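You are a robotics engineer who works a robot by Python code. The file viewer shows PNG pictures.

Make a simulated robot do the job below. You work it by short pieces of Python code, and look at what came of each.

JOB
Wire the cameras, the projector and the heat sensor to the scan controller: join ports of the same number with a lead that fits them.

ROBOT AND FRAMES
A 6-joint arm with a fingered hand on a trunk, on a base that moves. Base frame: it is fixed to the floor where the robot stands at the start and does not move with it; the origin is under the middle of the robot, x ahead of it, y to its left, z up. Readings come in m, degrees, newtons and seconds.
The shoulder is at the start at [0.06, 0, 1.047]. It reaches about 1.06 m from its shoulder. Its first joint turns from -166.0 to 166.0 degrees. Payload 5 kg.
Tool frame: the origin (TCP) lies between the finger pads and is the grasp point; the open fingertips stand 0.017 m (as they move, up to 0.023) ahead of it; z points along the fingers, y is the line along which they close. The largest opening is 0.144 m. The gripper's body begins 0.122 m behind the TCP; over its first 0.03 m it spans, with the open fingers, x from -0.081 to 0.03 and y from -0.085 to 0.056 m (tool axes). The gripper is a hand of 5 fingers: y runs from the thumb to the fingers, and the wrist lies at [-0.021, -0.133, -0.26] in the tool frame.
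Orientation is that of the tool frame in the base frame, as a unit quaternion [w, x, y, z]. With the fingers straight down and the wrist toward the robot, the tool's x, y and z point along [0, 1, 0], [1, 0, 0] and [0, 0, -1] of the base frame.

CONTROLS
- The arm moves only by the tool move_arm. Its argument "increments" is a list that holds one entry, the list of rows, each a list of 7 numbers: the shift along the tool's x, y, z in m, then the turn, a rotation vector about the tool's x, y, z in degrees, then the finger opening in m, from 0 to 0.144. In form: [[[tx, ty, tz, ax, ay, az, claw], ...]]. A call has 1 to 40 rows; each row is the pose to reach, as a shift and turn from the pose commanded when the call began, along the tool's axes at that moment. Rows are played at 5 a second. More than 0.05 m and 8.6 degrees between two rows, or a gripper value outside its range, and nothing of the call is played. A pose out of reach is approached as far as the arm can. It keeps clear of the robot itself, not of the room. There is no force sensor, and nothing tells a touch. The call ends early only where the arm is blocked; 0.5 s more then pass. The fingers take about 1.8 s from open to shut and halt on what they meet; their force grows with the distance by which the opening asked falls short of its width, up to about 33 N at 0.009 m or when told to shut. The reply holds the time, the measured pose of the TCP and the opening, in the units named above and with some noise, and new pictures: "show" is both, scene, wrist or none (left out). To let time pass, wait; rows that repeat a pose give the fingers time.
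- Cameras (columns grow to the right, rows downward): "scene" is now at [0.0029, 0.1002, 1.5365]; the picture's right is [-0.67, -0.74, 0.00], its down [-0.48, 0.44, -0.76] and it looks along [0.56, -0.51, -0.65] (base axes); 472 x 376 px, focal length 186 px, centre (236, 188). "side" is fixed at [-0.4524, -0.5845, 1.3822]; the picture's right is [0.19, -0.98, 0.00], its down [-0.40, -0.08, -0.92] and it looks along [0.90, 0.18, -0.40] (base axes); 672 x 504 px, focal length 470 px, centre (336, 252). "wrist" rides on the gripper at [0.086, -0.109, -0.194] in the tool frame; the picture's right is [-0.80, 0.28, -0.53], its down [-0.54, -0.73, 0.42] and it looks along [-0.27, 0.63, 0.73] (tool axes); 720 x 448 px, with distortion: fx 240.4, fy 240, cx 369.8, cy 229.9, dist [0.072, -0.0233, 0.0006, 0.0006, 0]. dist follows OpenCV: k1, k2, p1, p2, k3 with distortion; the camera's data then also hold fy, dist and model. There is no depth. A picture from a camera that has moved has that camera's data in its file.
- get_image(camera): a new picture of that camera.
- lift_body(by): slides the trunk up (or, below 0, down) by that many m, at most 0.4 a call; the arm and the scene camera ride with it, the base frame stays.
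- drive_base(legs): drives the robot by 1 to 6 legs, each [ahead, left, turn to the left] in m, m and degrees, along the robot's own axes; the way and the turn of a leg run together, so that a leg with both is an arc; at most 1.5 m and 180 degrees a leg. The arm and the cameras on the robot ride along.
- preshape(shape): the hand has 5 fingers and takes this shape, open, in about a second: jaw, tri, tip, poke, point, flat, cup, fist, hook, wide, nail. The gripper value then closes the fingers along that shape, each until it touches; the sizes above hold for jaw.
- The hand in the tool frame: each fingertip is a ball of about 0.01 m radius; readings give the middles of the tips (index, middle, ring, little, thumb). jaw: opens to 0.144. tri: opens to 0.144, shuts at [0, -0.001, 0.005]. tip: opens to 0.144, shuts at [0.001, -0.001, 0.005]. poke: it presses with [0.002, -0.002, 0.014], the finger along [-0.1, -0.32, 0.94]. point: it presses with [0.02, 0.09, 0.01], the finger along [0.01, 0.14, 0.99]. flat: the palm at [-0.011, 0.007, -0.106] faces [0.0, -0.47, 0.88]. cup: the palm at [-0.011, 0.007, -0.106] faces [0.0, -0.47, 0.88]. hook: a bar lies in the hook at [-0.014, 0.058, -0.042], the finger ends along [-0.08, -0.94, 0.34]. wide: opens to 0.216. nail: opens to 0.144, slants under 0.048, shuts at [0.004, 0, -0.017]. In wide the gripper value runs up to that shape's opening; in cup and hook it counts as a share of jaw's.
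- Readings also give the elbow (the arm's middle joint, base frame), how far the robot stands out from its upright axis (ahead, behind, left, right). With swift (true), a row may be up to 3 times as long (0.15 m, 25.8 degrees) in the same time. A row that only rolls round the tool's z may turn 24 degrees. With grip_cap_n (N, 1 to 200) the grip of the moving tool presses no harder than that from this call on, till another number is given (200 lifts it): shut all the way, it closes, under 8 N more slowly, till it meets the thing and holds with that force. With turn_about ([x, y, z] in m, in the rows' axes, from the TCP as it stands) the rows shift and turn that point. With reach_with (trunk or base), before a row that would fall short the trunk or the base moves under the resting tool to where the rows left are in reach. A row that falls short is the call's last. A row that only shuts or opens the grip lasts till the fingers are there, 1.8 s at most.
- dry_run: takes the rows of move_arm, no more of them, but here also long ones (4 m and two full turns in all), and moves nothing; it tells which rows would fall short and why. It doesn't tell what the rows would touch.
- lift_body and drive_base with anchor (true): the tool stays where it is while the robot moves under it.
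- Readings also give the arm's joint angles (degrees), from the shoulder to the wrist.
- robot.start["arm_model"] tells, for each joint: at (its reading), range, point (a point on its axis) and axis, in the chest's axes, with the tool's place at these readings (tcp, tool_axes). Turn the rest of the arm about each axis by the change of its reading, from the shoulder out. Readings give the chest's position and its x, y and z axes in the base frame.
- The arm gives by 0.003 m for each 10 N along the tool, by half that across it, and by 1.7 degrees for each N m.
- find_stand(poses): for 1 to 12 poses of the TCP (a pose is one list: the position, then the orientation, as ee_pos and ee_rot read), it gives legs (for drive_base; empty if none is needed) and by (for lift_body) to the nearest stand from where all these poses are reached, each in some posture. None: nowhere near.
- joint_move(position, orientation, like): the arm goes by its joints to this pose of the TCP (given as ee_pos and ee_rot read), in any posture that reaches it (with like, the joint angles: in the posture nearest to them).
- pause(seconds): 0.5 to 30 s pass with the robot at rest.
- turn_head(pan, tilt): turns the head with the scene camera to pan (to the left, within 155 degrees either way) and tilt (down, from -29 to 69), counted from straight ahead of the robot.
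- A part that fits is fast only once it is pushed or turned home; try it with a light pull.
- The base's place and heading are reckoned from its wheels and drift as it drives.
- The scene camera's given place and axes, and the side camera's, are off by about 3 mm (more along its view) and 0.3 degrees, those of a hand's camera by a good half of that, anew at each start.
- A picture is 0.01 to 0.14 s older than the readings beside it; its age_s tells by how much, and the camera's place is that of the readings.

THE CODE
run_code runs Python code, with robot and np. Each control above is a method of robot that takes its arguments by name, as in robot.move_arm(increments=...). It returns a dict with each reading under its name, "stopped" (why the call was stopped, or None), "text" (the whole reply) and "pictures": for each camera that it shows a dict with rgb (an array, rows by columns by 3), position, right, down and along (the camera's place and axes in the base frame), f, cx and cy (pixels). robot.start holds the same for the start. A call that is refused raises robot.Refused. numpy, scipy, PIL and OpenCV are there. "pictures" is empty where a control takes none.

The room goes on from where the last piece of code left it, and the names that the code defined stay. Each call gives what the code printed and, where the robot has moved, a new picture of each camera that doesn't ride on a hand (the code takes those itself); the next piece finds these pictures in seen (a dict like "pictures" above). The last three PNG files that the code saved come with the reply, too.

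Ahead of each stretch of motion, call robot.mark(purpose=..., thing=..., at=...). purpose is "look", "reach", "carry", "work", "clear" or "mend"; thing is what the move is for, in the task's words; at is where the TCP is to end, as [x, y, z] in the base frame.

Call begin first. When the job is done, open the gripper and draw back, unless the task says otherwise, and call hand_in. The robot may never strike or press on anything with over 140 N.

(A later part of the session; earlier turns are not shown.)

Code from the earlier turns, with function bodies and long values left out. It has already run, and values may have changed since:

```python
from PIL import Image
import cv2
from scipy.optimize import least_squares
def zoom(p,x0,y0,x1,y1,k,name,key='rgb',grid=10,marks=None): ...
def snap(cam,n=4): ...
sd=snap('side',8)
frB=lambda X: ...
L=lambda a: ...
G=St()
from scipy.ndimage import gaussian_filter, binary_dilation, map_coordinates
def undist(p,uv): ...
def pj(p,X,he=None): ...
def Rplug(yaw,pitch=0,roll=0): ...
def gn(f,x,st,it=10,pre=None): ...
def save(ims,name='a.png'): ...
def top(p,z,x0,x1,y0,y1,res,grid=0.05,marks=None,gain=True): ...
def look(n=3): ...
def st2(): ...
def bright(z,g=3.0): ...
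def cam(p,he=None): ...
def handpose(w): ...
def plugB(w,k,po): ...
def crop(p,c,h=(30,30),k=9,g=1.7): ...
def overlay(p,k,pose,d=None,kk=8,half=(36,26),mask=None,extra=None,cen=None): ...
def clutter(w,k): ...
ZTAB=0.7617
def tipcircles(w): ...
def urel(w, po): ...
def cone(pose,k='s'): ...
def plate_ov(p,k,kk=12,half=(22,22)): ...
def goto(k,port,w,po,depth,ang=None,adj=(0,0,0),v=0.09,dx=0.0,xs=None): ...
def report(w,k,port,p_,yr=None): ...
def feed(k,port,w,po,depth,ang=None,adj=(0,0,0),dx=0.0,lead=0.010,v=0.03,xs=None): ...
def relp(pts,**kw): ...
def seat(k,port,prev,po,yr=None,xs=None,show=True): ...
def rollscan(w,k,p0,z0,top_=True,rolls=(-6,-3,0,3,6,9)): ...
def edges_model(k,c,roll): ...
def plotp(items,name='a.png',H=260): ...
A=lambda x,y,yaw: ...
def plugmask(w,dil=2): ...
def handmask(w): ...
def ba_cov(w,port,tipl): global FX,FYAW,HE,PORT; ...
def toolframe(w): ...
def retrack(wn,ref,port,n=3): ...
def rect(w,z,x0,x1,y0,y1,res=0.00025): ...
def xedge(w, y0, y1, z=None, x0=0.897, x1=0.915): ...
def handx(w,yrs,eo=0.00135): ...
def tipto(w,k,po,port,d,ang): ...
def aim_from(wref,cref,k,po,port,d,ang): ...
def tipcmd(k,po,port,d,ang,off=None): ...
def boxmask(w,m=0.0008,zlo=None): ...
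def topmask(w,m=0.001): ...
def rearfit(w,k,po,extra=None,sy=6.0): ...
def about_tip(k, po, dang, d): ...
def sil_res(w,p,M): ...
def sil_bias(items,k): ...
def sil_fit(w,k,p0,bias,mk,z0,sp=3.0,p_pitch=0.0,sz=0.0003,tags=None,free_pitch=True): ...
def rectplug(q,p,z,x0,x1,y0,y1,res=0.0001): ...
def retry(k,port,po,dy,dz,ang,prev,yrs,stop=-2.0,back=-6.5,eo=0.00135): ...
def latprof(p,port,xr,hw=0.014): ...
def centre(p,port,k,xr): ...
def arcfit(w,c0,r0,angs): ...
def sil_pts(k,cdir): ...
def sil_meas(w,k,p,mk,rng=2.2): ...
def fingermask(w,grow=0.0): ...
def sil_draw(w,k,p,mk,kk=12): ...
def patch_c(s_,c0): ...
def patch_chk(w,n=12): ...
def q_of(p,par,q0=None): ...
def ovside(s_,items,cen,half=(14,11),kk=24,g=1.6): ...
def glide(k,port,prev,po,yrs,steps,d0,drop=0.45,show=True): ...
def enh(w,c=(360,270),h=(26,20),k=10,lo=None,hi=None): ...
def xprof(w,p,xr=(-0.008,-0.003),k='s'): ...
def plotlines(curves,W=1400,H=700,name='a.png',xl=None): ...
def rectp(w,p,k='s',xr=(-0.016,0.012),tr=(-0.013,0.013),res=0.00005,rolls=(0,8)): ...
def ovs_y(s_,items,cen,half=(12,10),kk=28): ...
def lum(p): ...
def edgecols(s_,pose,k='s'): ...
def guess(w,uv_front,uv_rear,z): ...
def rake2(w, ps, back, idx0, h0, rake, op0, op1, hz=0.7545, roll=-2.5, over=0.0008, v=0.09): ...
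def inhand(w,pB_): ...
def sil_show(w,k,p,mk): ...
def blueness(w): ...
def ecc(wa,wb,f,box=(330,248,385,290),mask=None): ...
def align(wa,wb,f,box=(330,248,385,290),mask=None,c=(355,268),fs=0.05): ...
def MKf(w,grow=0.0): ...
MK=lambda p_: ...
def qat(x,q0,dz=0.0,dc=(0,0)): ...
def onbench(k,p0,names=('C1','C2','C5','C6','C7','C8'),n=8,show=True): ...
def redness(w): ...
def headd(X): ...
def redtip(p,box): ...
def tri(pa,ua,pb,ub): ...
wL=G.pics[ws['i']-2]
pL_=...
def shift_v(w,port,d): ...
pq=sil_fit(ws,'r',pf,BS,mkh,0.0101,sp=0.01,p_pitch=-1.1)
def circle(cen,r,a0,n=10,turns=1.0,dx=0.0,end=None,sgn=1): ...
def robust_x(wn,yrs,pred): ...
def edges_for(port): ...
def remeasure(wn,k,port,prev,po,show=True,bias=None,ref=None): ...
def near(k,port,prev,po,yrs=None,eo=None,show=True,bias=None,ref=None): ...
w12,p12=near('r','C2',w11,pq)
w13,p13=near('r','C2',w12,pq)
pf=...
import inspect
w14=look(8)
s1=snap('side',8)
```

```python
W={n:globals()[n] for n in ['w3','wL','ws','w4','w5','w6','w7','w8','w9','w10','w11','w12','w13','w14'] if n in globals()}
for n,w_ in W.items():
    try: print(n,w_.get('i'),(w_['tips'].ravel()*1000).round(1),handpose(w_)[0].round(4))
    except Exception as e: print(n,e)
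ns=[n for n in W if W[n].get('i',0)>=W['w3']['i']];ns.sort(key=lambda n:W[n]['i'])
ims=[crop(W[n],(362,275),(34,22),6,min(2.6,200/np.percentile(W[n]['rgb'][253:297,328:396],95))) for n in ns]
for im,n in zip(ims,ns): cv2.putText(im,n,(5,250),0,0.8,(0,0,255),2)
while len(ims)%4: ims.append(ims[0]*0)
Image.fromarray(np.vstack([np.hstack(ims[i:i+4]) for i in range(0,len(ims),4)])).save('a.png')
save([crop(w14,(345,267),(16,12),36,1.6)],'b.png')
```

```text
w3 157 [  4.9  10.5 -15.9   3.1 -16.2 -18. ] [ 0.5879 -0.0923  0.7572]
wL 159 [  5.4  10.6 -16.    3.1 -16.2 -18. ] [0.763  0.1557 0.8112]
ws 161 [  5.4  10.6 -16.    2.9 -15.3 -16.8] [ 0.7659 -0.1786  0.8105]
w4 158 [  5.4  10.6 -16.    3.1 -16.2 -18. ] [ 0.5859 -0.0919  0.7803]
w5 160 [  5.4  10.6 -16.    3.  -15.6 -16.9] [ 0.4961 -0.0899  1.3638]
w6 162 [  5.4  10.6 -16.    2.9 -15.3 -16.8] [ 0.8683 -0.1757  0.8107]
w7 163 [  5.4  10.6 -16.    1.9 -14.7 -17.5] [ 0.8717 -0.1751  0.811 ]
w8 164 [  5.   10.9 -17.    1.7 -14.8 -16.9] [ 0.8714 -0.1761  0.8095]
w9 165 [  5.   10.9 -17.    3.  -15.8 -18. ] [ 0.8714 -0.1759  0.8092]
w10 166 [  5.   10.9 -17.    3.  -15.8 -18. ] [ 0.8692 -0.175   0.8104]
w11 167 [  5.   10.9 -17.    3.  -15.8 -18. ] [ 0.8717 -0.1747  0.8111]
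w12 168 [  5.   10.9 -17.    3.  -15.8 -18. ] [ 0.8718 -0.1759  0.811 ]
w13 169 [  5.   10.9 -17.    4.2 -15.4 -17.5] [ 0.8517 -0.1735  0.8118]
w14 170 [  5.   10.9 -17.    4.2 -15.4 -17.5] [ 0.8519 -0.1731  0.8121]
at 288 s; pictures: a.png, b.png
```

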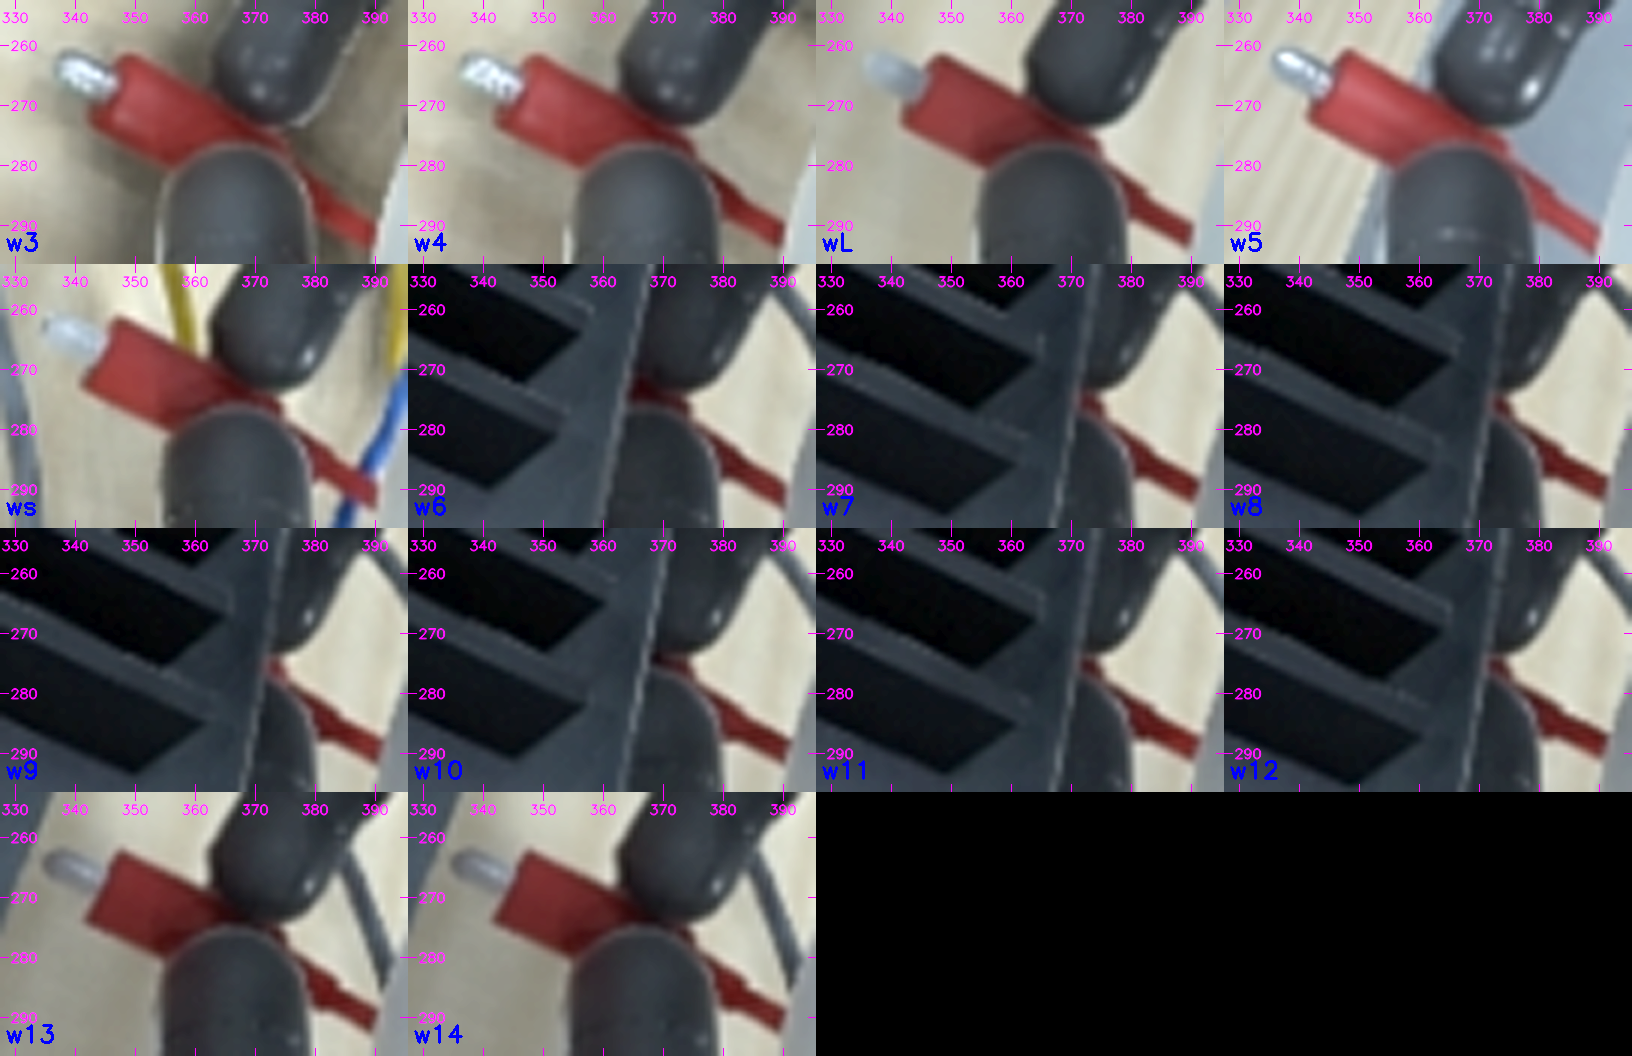

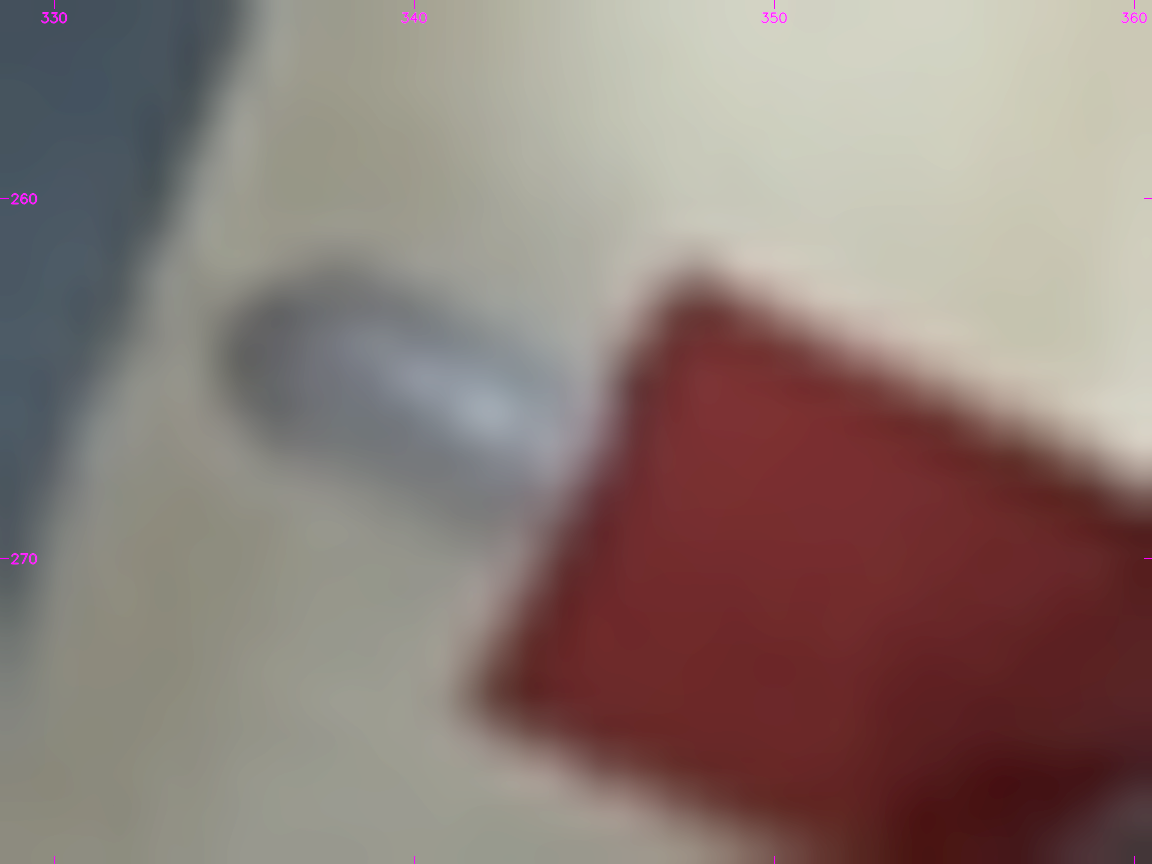

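```python
import types
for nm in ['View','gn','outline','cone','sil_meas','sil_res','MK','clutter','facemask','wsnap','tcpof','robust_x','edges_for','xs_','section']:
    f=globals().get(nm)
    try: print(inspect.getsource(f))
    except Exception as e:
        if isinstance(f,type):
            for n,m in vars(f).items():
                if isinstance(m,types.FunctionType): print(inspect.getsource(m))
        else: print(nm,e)
print(np.array(G.r['fingertips']))
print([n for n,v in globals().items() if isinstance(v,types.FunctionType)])
```

```text
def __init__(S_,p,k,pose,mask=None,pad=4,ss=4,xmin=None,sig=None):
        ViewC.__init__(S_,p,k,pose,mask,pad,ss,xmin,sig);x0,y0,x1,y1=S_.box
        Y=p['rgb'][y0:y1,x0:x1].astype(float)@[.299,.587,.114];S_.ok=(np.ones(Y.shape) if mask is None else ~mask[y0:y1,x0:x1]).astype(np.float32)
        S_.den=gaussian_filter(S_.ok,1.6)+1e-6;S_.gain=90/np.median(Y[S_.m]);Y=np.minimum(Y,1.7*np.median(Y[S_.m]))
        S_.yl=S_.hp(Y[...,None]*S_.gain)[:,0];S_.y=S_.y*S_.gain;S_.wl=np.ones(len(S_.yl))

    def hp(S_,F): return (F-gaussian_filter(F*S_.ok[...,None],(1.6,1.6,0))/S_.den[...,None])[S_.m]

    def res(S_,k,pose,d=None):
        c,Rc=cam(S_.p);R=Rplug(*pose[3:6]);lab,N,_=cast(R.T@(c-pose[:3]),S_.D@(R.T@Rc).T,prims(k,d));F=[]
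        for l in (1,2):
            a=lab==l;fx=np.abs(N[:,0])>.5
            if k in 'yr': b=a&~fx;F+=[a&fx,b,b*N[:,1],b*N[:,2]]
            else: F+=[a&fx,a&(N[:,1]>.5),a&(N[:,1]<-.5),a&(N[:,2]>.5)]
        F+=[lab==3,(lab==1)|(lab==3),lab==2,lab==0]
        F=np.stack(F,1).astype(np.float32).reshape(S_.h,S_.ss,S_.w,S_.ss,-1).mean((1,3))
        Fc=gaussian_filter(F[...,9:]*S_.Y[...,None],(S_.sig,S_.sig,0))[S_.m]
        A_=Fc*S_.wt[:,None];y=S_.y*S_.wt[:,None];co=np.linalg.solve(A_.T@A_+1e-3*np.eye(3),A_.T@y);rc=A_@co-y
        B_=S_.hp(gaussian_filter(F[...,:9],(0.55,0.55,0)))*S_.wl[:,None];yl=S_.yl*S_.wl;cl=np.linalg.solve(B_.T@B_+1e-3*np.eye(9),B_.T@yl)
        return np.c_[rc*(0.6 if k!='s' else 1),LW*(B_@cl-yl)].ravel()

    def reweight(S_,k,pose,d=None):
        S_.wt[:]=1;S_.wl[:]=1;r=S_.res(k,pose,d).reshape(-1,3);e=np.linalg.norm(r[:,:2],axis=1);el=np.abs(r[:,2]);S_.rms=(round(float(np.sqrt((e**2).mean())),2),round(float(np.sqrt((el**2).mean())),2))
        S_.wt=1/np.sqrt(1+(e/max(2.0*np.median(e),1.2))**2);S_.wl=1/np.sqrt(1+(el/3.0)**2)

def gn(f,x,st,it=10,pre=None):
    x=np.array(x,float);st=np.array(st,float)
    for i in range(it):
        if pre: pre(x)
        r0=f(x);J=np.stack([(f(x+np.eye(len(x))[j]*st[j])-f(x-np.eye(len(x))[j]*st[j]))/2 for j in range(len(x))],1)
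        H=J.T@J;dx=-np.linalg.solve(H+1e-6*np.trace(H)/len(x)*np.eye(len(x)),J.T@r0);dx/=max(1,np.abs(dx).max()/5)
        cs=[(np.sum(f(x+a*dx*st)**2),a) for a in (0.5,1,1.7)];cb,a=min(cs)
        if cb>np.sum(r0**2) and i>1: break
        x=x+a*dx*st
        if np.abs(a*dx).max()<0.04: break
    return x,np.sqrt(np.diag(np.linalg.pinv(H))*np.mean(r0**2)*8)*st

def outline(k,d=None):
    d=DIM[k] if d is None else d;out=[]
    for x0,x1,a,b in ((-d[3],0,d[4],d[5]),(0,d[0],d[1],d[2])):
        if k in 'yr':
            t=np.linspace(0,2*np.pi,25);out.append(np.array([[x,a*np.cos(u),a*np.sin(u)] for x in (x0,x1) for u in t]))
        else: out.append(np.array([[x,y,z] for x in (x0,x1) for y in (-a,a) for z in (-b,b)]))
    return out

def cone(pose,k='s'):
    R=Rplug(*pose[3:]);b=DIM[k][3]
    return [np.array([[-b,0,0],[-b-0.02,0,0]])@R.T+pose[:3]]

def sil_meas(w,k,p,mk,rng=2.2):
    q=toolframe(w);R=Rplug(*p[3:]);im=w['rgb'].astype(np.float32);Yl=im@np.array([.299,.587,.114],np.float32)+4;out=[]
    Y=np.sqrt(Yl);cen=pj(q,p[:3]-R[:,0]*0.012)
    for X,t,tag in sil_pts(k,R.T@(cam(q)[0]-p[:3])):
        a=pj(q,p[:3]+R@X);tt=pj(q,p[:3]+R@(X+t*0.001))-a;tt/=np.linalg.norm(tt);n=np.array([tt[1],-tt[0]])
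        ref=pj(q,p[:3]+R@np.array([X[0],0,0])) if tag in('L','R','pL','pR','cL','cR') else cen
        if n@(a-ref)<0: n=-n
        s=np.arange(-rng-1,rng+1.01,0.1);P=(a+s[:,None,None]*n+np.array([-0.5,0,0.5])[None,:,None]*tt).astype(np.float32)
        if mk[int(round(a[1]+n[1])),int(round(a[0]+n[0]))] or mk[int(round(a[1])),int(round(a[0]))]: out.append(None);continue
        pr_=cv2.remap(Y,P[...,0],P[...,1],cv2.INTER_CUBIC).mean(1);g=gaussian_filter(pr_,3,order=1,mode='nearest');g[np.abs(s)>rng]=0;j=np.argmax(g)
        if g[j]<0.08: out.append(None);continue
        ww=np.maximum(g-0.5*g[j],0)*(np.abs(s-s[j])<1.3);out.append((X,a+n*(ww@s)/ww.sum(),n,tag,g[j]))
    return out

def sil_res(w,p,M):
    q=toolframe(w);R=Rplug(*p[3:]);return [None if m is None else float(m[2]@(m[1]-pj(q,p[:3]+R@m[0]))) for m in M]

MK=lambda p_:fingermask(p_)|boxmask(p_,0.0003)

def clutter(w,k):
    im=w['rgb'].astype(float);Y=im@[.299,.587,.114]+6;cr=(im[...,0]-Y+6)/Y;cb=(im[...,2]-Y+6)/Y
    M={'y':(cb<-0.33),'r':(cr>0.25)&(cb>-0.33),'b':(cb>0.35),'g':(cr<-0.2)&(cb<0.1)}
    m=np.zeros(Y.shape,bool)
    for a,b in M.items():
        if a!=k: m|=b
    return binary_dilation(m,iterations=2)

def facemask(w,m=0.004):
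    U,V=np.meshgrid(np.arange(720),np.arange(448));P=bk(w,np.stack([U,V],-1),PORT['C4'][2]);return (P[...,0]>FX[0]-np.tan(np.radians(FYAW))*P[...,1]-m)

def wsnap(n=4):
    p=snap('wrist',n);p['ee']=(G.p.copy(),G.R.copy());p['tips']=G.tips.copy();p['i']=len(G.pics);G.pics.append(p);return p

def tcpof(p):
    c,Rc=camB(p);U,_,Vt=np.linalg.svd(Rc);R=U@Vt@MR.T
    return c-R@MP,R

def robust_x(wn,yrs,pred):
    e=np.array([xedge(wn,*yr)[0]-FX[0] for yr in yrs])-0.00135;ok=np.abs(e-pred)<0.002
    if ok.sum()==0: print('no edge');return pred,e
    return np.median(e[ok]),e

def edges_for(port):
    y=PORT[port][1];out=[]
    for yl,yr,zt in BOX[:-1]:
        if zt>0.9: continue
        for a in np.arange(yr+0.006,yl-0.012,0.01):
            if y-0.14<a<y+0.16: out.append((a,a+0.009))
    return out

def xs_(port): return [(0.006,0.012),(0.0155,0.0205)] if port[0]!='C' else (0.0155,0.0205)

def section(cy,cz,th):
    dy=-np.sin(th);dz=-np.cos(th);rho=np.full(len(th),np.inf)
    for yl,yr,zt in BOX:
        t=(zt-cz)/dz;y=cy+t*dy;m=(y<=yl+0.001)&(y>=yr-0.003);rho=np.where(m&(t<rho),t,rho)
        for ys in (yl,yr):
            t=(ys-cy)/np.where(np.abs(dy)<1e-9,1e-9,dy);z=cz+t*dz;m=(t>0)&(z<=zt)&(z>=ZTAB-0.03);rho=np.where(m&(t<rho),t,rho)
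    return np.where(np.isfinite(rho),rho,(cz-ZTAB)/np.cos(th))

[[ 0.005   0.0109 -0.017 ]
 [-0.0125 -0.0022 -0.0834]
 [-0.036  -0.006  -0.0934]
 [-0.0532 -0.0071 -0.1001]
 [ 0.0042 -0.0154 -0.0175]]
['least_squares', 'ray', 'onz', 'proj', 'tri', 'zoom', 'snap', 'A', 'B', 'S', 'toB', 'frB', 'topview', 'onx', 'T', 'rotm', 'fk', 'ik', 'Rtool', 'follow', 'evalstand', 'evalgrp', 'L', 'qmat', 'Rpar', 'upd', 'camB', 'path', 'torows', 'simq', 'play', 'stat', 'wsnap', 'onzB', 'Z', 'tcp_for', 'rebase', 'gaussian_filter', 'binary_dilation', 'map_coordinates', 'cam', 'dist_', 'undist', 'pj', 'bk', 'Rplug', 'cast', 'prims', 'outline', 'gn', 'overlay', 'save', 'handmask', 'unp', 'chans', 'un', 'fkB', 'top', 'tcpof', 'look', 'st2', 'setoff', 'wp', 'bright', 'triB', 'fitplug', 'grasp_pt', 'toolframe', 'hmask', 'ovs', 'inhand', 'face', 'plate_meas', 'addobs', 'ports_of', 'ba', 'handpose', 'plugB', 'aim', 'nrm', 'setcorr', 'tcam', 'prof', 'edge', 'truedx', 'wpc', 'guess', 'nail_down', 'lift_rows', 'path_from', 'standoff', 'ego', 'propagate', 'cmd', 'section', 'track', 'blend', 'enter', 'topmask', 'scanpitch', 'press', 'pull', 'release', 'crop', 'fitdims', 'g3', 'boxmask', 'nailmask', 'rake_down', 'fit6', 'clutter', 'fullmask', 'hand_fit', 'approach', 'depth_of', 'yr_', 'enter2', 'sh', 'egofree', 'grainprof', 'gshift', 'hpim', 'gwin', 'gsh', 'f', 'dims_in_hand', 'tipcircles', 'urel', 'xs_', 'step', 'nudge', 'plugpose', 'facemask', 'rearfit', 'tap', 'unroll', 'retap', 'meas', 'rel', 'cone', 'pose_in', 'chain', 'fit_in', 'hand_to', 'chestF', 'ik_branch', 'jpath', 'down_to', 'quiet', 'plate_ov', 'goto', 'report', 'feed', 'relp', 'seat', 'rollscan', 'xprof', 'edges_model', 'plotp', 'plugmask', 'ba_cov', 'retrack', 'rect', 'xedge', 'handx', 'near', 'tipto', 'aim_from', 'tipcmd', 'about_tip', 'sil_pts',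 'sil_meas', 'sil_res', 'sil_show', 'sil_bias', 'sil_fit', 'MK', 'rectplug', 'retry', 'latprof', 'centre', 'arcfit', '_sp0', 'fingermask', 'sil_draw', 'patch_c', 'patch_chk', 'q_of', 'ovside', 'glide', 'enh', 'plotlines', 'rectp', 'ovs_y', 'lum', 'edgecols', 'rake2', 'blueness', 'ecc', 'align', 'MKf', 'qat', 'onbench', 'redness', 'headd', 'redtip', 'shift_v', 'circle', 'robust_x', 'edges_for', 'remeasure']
at 288 s; pictures: none, as the robot has not moved
```

```python
def rcast(o,D,d):
    # d: pin len, pin r, body len, body r, relief len, relief r, cord r, nose len
    n=len(D);T=np.full(n,np.inf);lab=np.zeros(n,int);N=np.zeros((n,3))
    a=D[:,1]**2+D[:,2]**2;b=o[1]*D[:,1]+o[2]*D[:,2]
    def put(t,ok,l,nn):
        m=ok&(t<T);T[m]=t[m];lab[m]=l;N[m]=nn[m] if np.ndim(nn)==2 else nn
    for x0,x1,r,l in ((-d[2],0,d[3],1),(0,d[0]-d[7],d[1],3),(-d[2]-d[4],-d[2],d[5],4),(-d[2]-d[4]-0.03,-d[2]-d[4],d[6],5)):
        q=b*b-a*(o[1]**2+o[2]**2-r*r);t=(-b-np.sqrt(np.maximum(q,0)))/a;P=o+t[:,None]*D
        put(t,(q>0)&(P[:,0]>=x0)&(P[:,0]<=x1),l,P*[0,1/r,1/r])
        for xe,s in ((x0,-1),(x1,1)):
            if (o[0]-xe)*s>0 and not(l==3):
                t=(xe-o[0])/np.where(np.abs(D[:,0])<1e-9,1e-9,D[:,0]);P=o+t[:,None]*D;put(t,(t>0)&(P[:,1]**2+P[:,2]**2<=r*r),2 if l==1 else l,np.array([s,0,0.]))
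    S=np.array([d[7],d[1],d[1]]);oo=(o-[d[0]-d[7],0,0])/S;DD=D/S;a2=(DD**2).sum(1);b2=DD@oo;q=b2*b2-a2*(oo@oo-1);t=(-b2-np.sqrt(np.maximum(q,0)))/a2;P=oo+t[:,None]*DD
    put(t,(q>0)&(P[:,0]>=0),3,P)
    X=o[0]+np.where(np.isfinite(T),T,0)*D[:,0];return lab,N,X
RD={'r':np.array([.0100,.0027,.0288,.00615,.011,.003,.002,.003])}
class RV:
    def __init__(s,p,k,pose,mask,pad=3,ss=5,xr=-0.046):
        s.p=p;s.k=k;d=RD[k];R=Rplug(*pose[3:6]);t=np.linspace(0,2*np.pi,17);m=np.zeros(p['rgb'].shape[:2],np.uint8)
        for x0,x1,r in ((-d[2],0,d[3]),(0,d[0],d[1]),(xr,-d[2],d[5])):
            o=np.array([[x,r*np.cos(u),r*np.sin(u)] for x in (x0,x1) for u in t]);cv2.fillConvexPoly(m,cv2.convexHull(pj(p,o@R.T+pose[:3]).round().astype(np.int32)),1)
        m=binary_dilation(m,iterations=pad)&~mask;V,U=np.nonzero(m);x0,x1,y0,y1=U.min()-4,U.max()+5,V.min()-4,V.max()+5;s.box=(x0,y0,x1,y1);s.m=m[y0:y1,x0:x1];s.h,s.w=s.m.shape;s.ss=ss
        g=(np.arange(ss)+.5)/ss-.5;U,V=np.meshgrid((np.arange(x0,x1)[:,None]+g).ravel(),(np.arange(y0,y1)[:,None]+g).ravel());uv=np.stack([U,V],-1).reshape(-1,2)
        uv=uv+np.random.RandomState(0).uniform(-.5,.5,uv.shape)/ss;s.D=undist(p,uv)
        im=p['rgb'][y0:y1,x0:x1].astype(float);Y=im@[.299,.587,.114];gn_=100/np.percentile(Y[s.m],80);s.Y=Y*gn_;s.C=np.stack([im[...,0]-Y,im[...,2]-Y],-1)*gn_
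        U,V=np.meshgrid(np.arange(s.w),np.arange(s.h));cs=[(u,v) for u in np.arange(0,s.w+8,9) for v in np.arange(0,s.h+8,9)];Bf=np.stack([np.exp(-((U-u)**2+(V-v)**2)/(2*7.0**2)) for u,v in cs],-1);Bf/=Bf.sum(-1,keepdims=True);s.B=Bf[...,Bf[s.m].max(0)>0.03].astype(np.float32)
        s.wt=np.ones(s.m.sum());s.wc=s.wt.copy();s.psf=[0.55,0.5,1.2,1.0]
    def feats(s,pose,d):
        c,Rc=cam(s.p);R=Rplug(*pose[3:6]);lab,N,X=rcast(R.T@(c-pose[:3]),s.D@(R.T@Rc).T,d);b=lab==1;p=lab==3;r=lab>=4;x=X/d[2]+.5
        F=[b,b*N[:,1],b*N[:,2],b*x,b*x*x,b*x**3,b*x*N[:,1],b*x*x*N[:,1],lab==2,p,p*N[:,0],p*N[:,1],p*N[:,2],p*X/d[0],r,r*N[:,1],r*N[:,2],lab==0]
        F=np.stack(F,1).astype(np.float32).reshape(s.h,s.ss,s.w,s.ss,-1).mean((1,3));return np.concatenate([F[...,:-1],F[...,-1:]*s.B],-1)
    def res(s,pose,d=None,psf=None,full=False):
        d=RD[s.k] if d is None else d;a,k,b,cs=s.psf if psf is None else psf;F=s.feats(pose,d);F1=gaussian_filter(F,(a,a,0));FY=(F1+k*(F1-gaussian_filter(F1,(b,b,0))))[s.m]
        A_=FY*s.wt[:,None];co=np.linalg.solve(A_.T@A_+2e-3*np.eye(A_.shape[1]),A_.T@(s.Y[s.m]*s.wt));ry=FY@co-s.Y[s.m]
        FC=gaussian_filter(F,(cs,cs,0))[s.m];A_=FC*s.wc[:,None];cc=np.linalg.solve(A_.T@A_+2e-3*np.eye(A_.shape[1]),A_.T@(s.C[s.m]*s.wc[:,None]));rc=FC@cc-s.C[s.m]
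        if full: return ry,rc
        return np.r_[ry*s.wt/2.0,(rc*s.wc[:,None]).ravel()/4.0]
    def rew(s,pose,d=None,psf=None):
        ry,rc=s.res(pose,d,psf,True);s.wt=(1+(ry/3)**2)**-.5;s.wc=(1+((rc**2).sum(1)/25))**-.5;s.rms=(round(float(np.sqrt(np.mean(ry**2))),2),round(float(np.sqrt(np.mean(rc**2))),2))
    def pic(s,pose,d=None,psf=None,k=7):
        ry,rc=s.res(pose,d,psf,True);a=np.zeros(s.m.shape);a[s.m]=ry;im=np.vstack([s.Y*s.m*2,(s.Y+a)*s.m*2,128+a*8]);return cv2.resize(np.clip(im,0,255).astype(np.uint8),None,fx=k,fy=k,interpolation=cv2.INTER_NEAREST)
def HM(w):
    m=fingermask(w).copy();m[:,389:]=1;return m
def rfit(w,k,p0,free=(0,1,3,4),mask=None,z0=None,d=None,it=10,prior=None,tool=True,v=None,psf=None):
    q=toolframe(w) if tool else w;p0=np.array(p0,float);free=list(free);v=RV(q,k,p0,HM(w) if mask is None else mask) if v is None else v
    def un(x):
        p=p0.copy();p[free]=x
        if z0 is not None: R=Rplug(*p[3:]);p[2]=z0+(p[0]-0.004)*R[2,0]/R[0,0]
        return p
    f=lambda x:np.r_[v.res(un(x),d,psf),[] if prior is None else prior(un(x))]
    x,sg=gn(f,p0[free],np.array([3e-4,3e-4,6e-4,1,1.5,1])[free],it,lambda x:v.rew(un(x),d,psf));p=un(x);return p,sg,v
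import time;t0=time.time();out=[];RF={}
for n in ['w3','w4','wL','w5','ws','w13','w14']:
    p,sg,v=rfit(W[n],'r',pL_,z0=0.0102);p,sg,v=rfit(W[n],'r',p,z0=0.0102);RF[n]=(p,v);print(n,(p[:3]*1000).round(2),p[3:5].round(1),(sg*[1000,1000,1,1]).round(2),v.rms);out.append(v.pic(p,k=4))
H=max(o.shape[0] for o in out);save([np.pad(o,((0,H-o.shape[0]),(0,0))) for o in out]);print(time.time()-t0)
```

```text
w3 [25.42  4.39 10.33] [2.6 0.4] [0.06 0.09 0.27 0.42] (7.22, 2.5)
w4 [25.73  4.61 10.17] [ 2.9 -0.1] [0.05 0.05 0.18 0.2 ] (6.93, 1.98)
wL [25.98  4.76 10.4 ] [3.3 0.5] [0.03 0.03 0.11 0.14] (6.64, 1.4)
w5 [26.28  3.82  9.4 ] [ 0.5 -2.1] [0.04 0.06 0.2  0.25] (6.4, 1.72)
ws [26.32  3.84  8.23] [ 1.6 -5. ] [0.05 0.05 0.18 0.2 ] (9.84, 2.64)
w13 [25.37  4.44  8.23] [ 2.5 -5.3] [0.04 0.03 0.12 0.15] (11.65, 1.89)
w14 [25.4   4.61  8.57] [ 3.  -4.4] [0.04 0.04 0.12 0.15] (11.21, 1.87)
77.82585287094116
at 288 s; pictures: a.png
```

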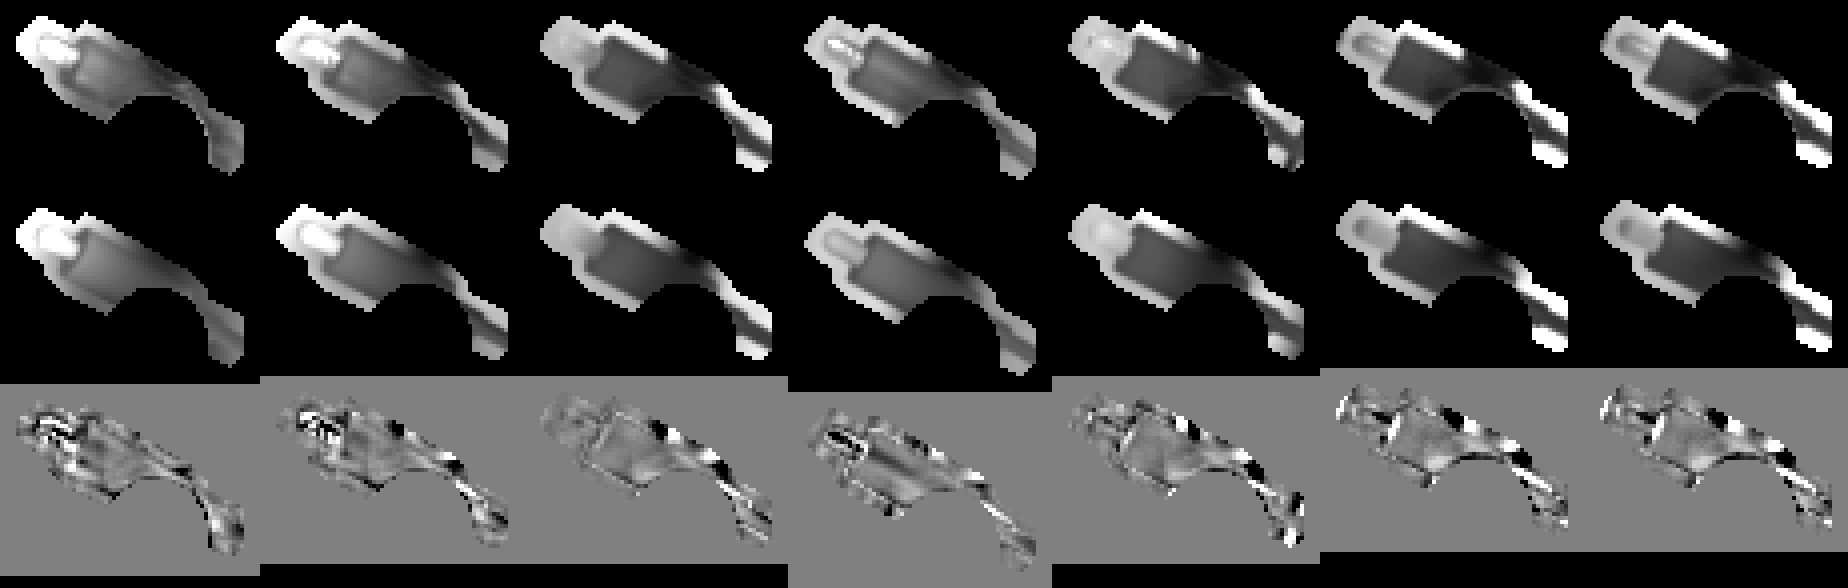

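```python
def HM(w,dil=2,um=389):
    m=binary_dilation(fingermask(w),iterations=dil);m[:,um:]=1;return m
def lm(f,x,st,it=8,pre=None):
    x=np.array(x,float);st=np.array(st,float);lam=1e-4
    for i in range(it):
        if pre: pre(x)
        r0=f(x);J=np.stack([(f(x+np.eye(len(x))[j]*st[j])-f(x-np.eye(len(x))[j]*st[j]))/2 for j in range(len(x))],1);H=J.T@J;g=J.T@r0
        dx=-np.linalg.solve(H+1e-7*np.trace(H)*np.eye(len(x)),g);dx/=max(1,np.abs(dx).max()/6);x=x+dx*st
        if np.abs(dx).max()<0.03: break
    return x,np.sqrt(np.diag(np.linalg.pinv(H))*np.mean(r0**2)*6)*st
def rfit(w,k,p0,free=(0,1,3,4),mask=None,z0=None,d=None,it=8,prior=None,tool=True,v=None,psf=None):
    q=toolframe(w) if tool else w;p0=np.array(p0,float);free=list(free);v=RV(q,k,p0,HM(w) if mask is None else mask,ss=4) if v is None else v
    def un(x):
        p=p0.copy();p[free]=x
        if z0 is not None: R=Rplug(*p[3:]);p[2]=z0+(p[0]-0.004)*R[2,0]/R[0,0]
        return p
    f=lambda x:np.r_[v.res(un(x),d,psf),[] if prior is None else prior(un(x))]
    x,sg=lm(f,p0[free],np.array([2e-4,2e-4,6e-4,.6,.8,1])[free],it,lambda x:v.rew(un(x),d,psf));p=un(x);return p,sg,v
def along(w,p,dp,z0):
    # the same picture of the axis, pitched by dp: points slide along the camera's rays
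    c=cam(toolframe(w))[0];R=Rplug(*p[3:]);a=p[:3];b=p[:3]-R[:,0]*(p[0]-0.004)/R[0,0];b=c+(b-c)*(z0-c[2])/(b[2]-c[2])
    t=least_squares(lambda t:np.degrees(np.arcsin(((c+(a-c)*t[0]-b)/np.linalg.norm(c+(a-c)*t[0]-b))[2]))-p[4]-dp,[1.0]).x[0];a=c+(a-c)*t;u=(a-b)/np.linalg.norm(a-b)
    return np.r_[a,np.degrees(np.arctan2(u[1],u[0])),np.degrees(np.arcsin(u[2])),p[5]]
t0=time.time();out=[]
for n in ['w4','wL','w5','ws','w14']:
    mk=HM(W[n],2,364);p=RF[n][0];p=along(W[n],p,-3 if n in('ws','w14') else 0,0.0102)
    p,sg,v=rfit(W[n],'r',p,z0=0.0102,mask=mk,it=10);RF[n]=(p,v);print(n,(p[:3]*1000).round(2),p[3:5].round(1),(sg*[1000,1000,1,1]).round(2),v.rms);out.append(v.pic(p,k=8))
H=max(o.shape[0] for o in out);save([np.pad(o,((0,H-o.shape[0]),(0,0))) for o in out]);print(time.time()-t0)
```

```text
w4 [25.33  4.22  9.25] [ 3.5 -2.5] [0.04 0.05 0.16 0.25] (5.88, 0.72)
wL [25.81  4.41  9.62] [ 3.3 -1.5] [0.03 0.03 0.11 0.17] (6.26, 0.8)
w5 [26.12  3.23  8.3 ] [-0.9 -4.9] [0.03 0.04 0.16 0.22] (6.63, 0.95)
ws [25.74  2.69  6.18] [ -1.3 -10.5] [0.05 0.05 0.2  0.22] (6.99, 1.67)
w14 [24.95  3.05  5.64] [ -0.2 -12.3] [0.04 0.05 0.14 0.25] (9.07, 0.85)
12.3904390335083
at 288 s; pictures: a.png
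```

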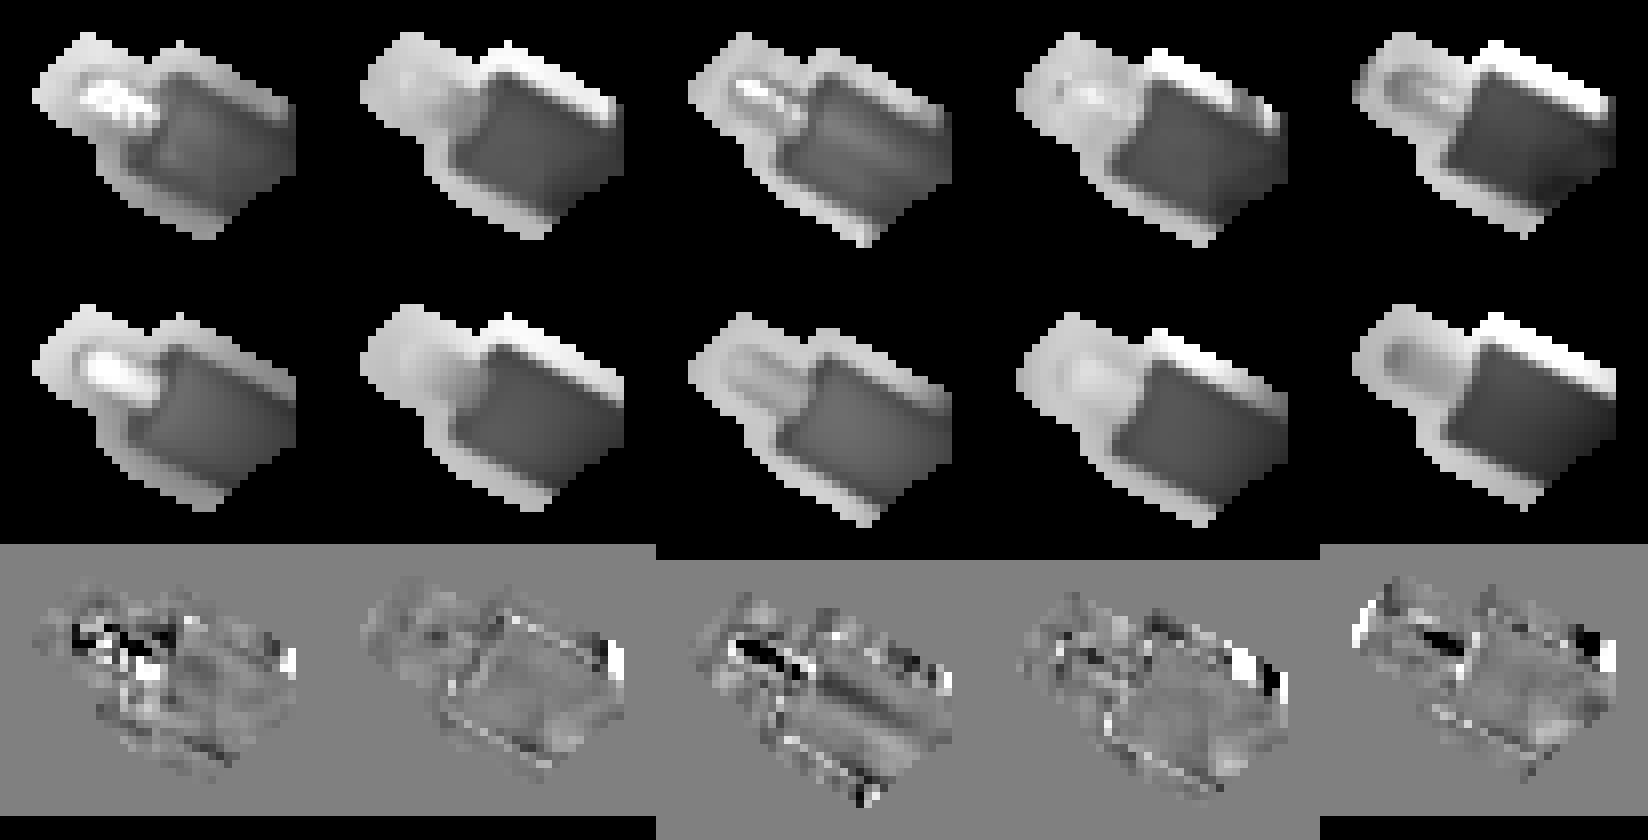

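```python
def HM(w,um=389,mg=2.2):
    m=binary_dilation(fingermask(w),iterations=1);cc=tipcircles(w);U,V=np.meshgrid(np.arange(720),np.arange(448))
    for c,r in zip(cc,(9.8,11.7)): m|=np.hypot(U-c[0],V-c[1])<r+mg
    m|=(np.hypot(U-cc[0][0]+4,V-cc[0][1]+0)<6.5+mg);m[:,um:]=1;return m
names=['w3','w4','wL','w5','ws','w13','w14'];VS={};PS={}
for n in names:
    p=RF[n][0] if n in('w4','wL','w5','ws','w14') else RF['w4' if n=='w3' else 'w14'][0];mk=HM(W[n],366)|clutter(W[n],'r')
    if n in('w13','w14'): mk[:,:333]=1
    VS[n]=RV(toolframe(W[n]),'r',p,mk,ss=4);PS[n]=p.copy()
psf=np.array([0.55,0.5,1.2,1.0]);d=RD['r'].copy()
for rep in range(3):
    for n in names: PS[n],sg,_=rfit(W[n],'r',PS[n],z0=0.0102,v=VS[n],d=d,psf=psf,it=4)
    def un(x): dd=d.copy();dd[[0,1,3,7]]=x[:4];return dd,np.array([x[4],x[5],1.2,x[6]])
    x,sg=lm(lambda x:np.concatenate([VS[n].res(PS[n],*un(x)) for n in names]),np.r_[d[[0,1,3,7]],psf[[0,1,3]]],[2e-4,1e-4,1e-4,4e-4,.04,.1,.1],3);d,psf=un(x);print(d*1000,psf,sg)
for n in names: print(n,(PS[n][:3]*1000).round(2),PS[n][3:5].round(1),VS[n].rms,'world pitch',plugB(W[n],'r',PS[n])[1].round(1))
out=[VS[n].pic(PS[n],d,psf,k=6) for n in names];H=max(o.shape[0] for o in out);save([np.pad(o,((0,H-o.shape[0]),(0,0))) for o in out])
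```

```text
[ 9.8625  2.6217 28.8     6.1651 11.      3.      2.      2.9851] [0.6082 0.8099 1.2    1.1868] [0.     0.     0.     0.0001 0.0101 0.0804 0.0623]
[ 9.8344  2.6019 28.8     6.1758 11.      3.      2.      3.0174] [0.6287 0.9332 1.2    1.1999] [0.     0.     0.     0.0001 0.01   0.0855 0.0623]
[ 9.79    2.5853 28.8     6.1838 11.      3.      2.      3.0105] [0.6403 0.9996 1.2    1.1965] [0.     0.     0.     0.0001 0.0101 0.0896 0.0624]
w3 [25.77  4.94 11.25] [2.8 2.8] (5.87, 0.67) world pitch [90.5  2.5  5.2]
w4 [25.    3.76  8.62] [ 1.3 -4.3] (5.49, 0.52) world pitch [89.6 -4.7  5.2]
wL [25.87  4.27  9.39] [ 2.5 -2.1] (2.11, 0.62) world pitch [ 0.  -2.2 -7.4]
w5 [26.06  3.25  8.36] [-0.3 -4.8] (6.07, 0.73) world pitch [-0.2 15.3  0.1]
ws [26.05  3.06  6.9 ] [-0.6 -8.5] (2.94, 0.64) world pitch [-3.9 -7.9 -7.4]
w13 [24.67  2.46  4.59] [ -1.9 -15.2] (4.1, 0.67) world pitch [ -5.4 -13.2  -7.5]
w14 [24.6   2.31  4.32] [ -2.4 -15.9] (4.26, 0.71) world pitch [ -5.9 -13.8  -7.4]
at 288 s; pictures: a.png
```

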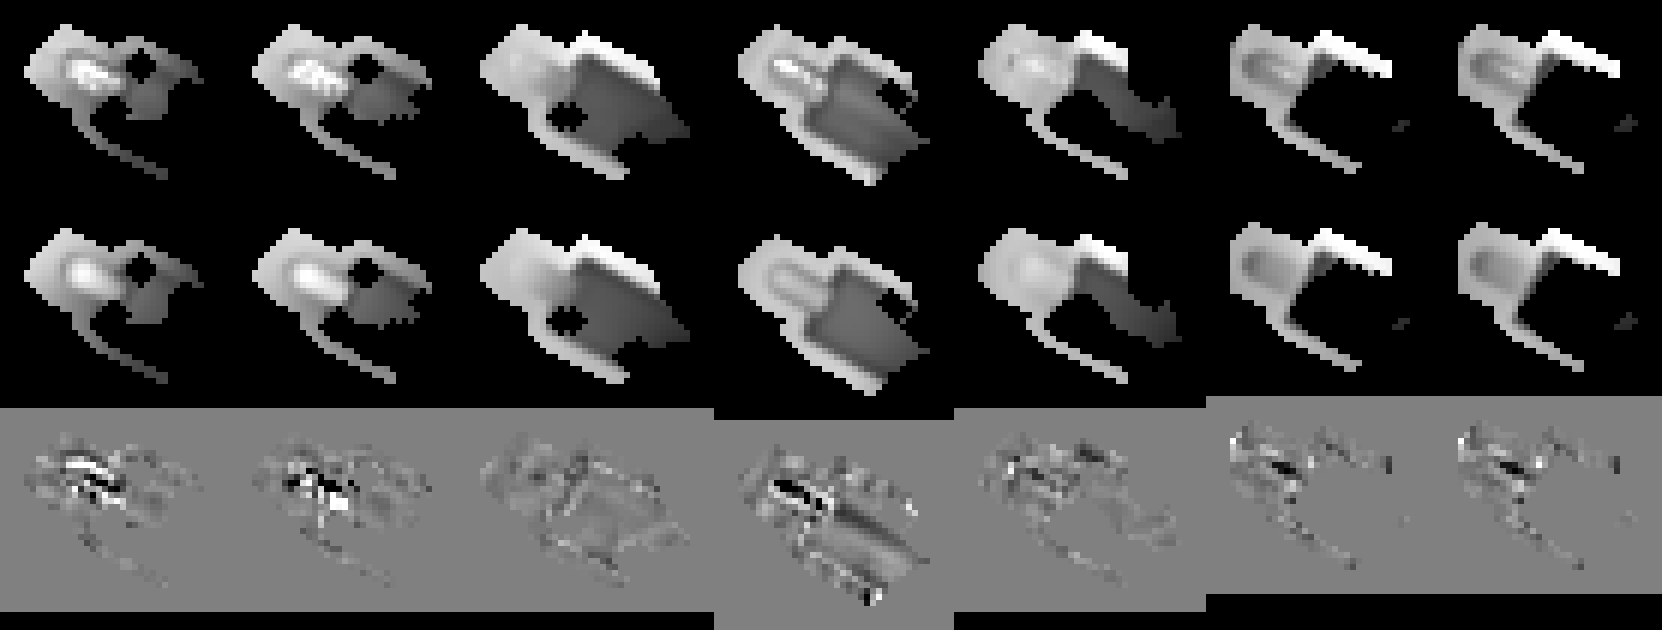

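```python
def clutter(w,k,dil=2):
    im=w['rgb'].astype(float);Y=im@[.299,.587,.114]+6;cr=(im[...,0]-Y+6)/Y;cb=(im[...,2]-Y+6)/Y;gr=(im[...,1]+3)/(im[...,0]+3)
    M={'y':(cb<-0.33)&(gr>0.68),'r':(cr>0.25)&(gr<0.62),'b':(cb>0.35),'g':(cr<-0.2)&(cb<0.1)}
    m=np.zeros(Y.shape,bool)
    for a,b in M.items():
        if a!=k: m|=b
    return binary_dilation(m,iterations=dil)
for n in names:
    mk=HM(W[n],366)|clutter(W[n],'r')
    if n in('w13','w14'): mk[:,:333]=1
    VS[n]=RV(toolframe(W[n]),'r',PS[n],mk,ss=4)
for rep in range(3):
    for n in names: PS[n],sg,_=rfit(W[n],'r',PS[n],z0=0.0102,v=VS[n],d=d,psf=psf,it=4)
    def un(x): dd=d.copy();dd[[0,1,3,7]]=x[:4];return dd,np.array([x[4],x[5],1.2,x[6]])
    x,sg=lm(lambda x:np.concatenate([VS[n].res(PS[n],*un(x)) for n in names]),np.r_[d[[0,1,3,7]],psf[[0,1,3]]],[2e-4,1e-4,1e-4,4e-4,.04,.1,.1],3);d,psf=un(x);print(d*1000,psf,sg)
for n in names: print(n,(PS[n][:3]*1000).round(2),PS[n][3:5].round(1),VS[n].rms,'world pitch',plugB(W[n],'r',PS[n])[1].round(1))
out=[VS[n].pic(PS[n],d,psf,k=6) for n in names];H=max(o.shape[0] for o in out);save([np.pad(o,((0,H-o.shape[0]),(0,0))) for o in out])
```

```text
[ 9.7547  2.5604 28.8     6.1862 11.      3.      2.      2.9377] [0.6447 0.8705 1.2    1.2084] [0.     0.     0.     0.0001 0.0087 0.0699 0.0511]
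[ 9.7595  2.5601 28.8     6.1923 11.      3.      2.      2.949 ] [0.6508 0.8292 1.2    1.2136] [0.     0.     0.     0.0001 0.0089 0.0676 0.0508]
[ 9.7767  2.5494 28.8     6.1933 11.      3.      2.      3.0011] [0.6541 0.8275 1.2    1.2173] [0.     0.     0.     0.0001 0.009  0.0679 0.0509]
w3 [25.72  4.81 11.16] [2.4 2.5] (6.17, 0.95) world pitch [90.1  2.3  5.2]
w4 [24.99  3.49  8.14] [ 1.3 -5.6] (5.15, 0.68) world pitch [89.6 -6.   5.2]
wL [25.76  4.22  9.3 ] [ 2.6 -2.4] (2.16, 0.65) world pitch [ 0.1 -2.5 -7.4]
w5 [26.04  3.32  8.49] [-0.2 -4.4] (5.86, 0.75) world pitch [-0.1 15.7  0. ]
ws [25.76  2.71  6.14] [ -1.1 -10.6] (3.1, 0.65) world pitch [-4.7 -9.9 -7.4]
w13 [24.62  2.37  4.36] [ -2.  -15.8] (3.63, 0.73) world pitch [ -5.5 -13.8  -7.5]
w14 [24.66  2.37  4.36] [ -2.  -15.8] (3.6, 0.74) world pitch [ -5.5 -13.7  -7.4]
at 288 s; pictures: a.png
```

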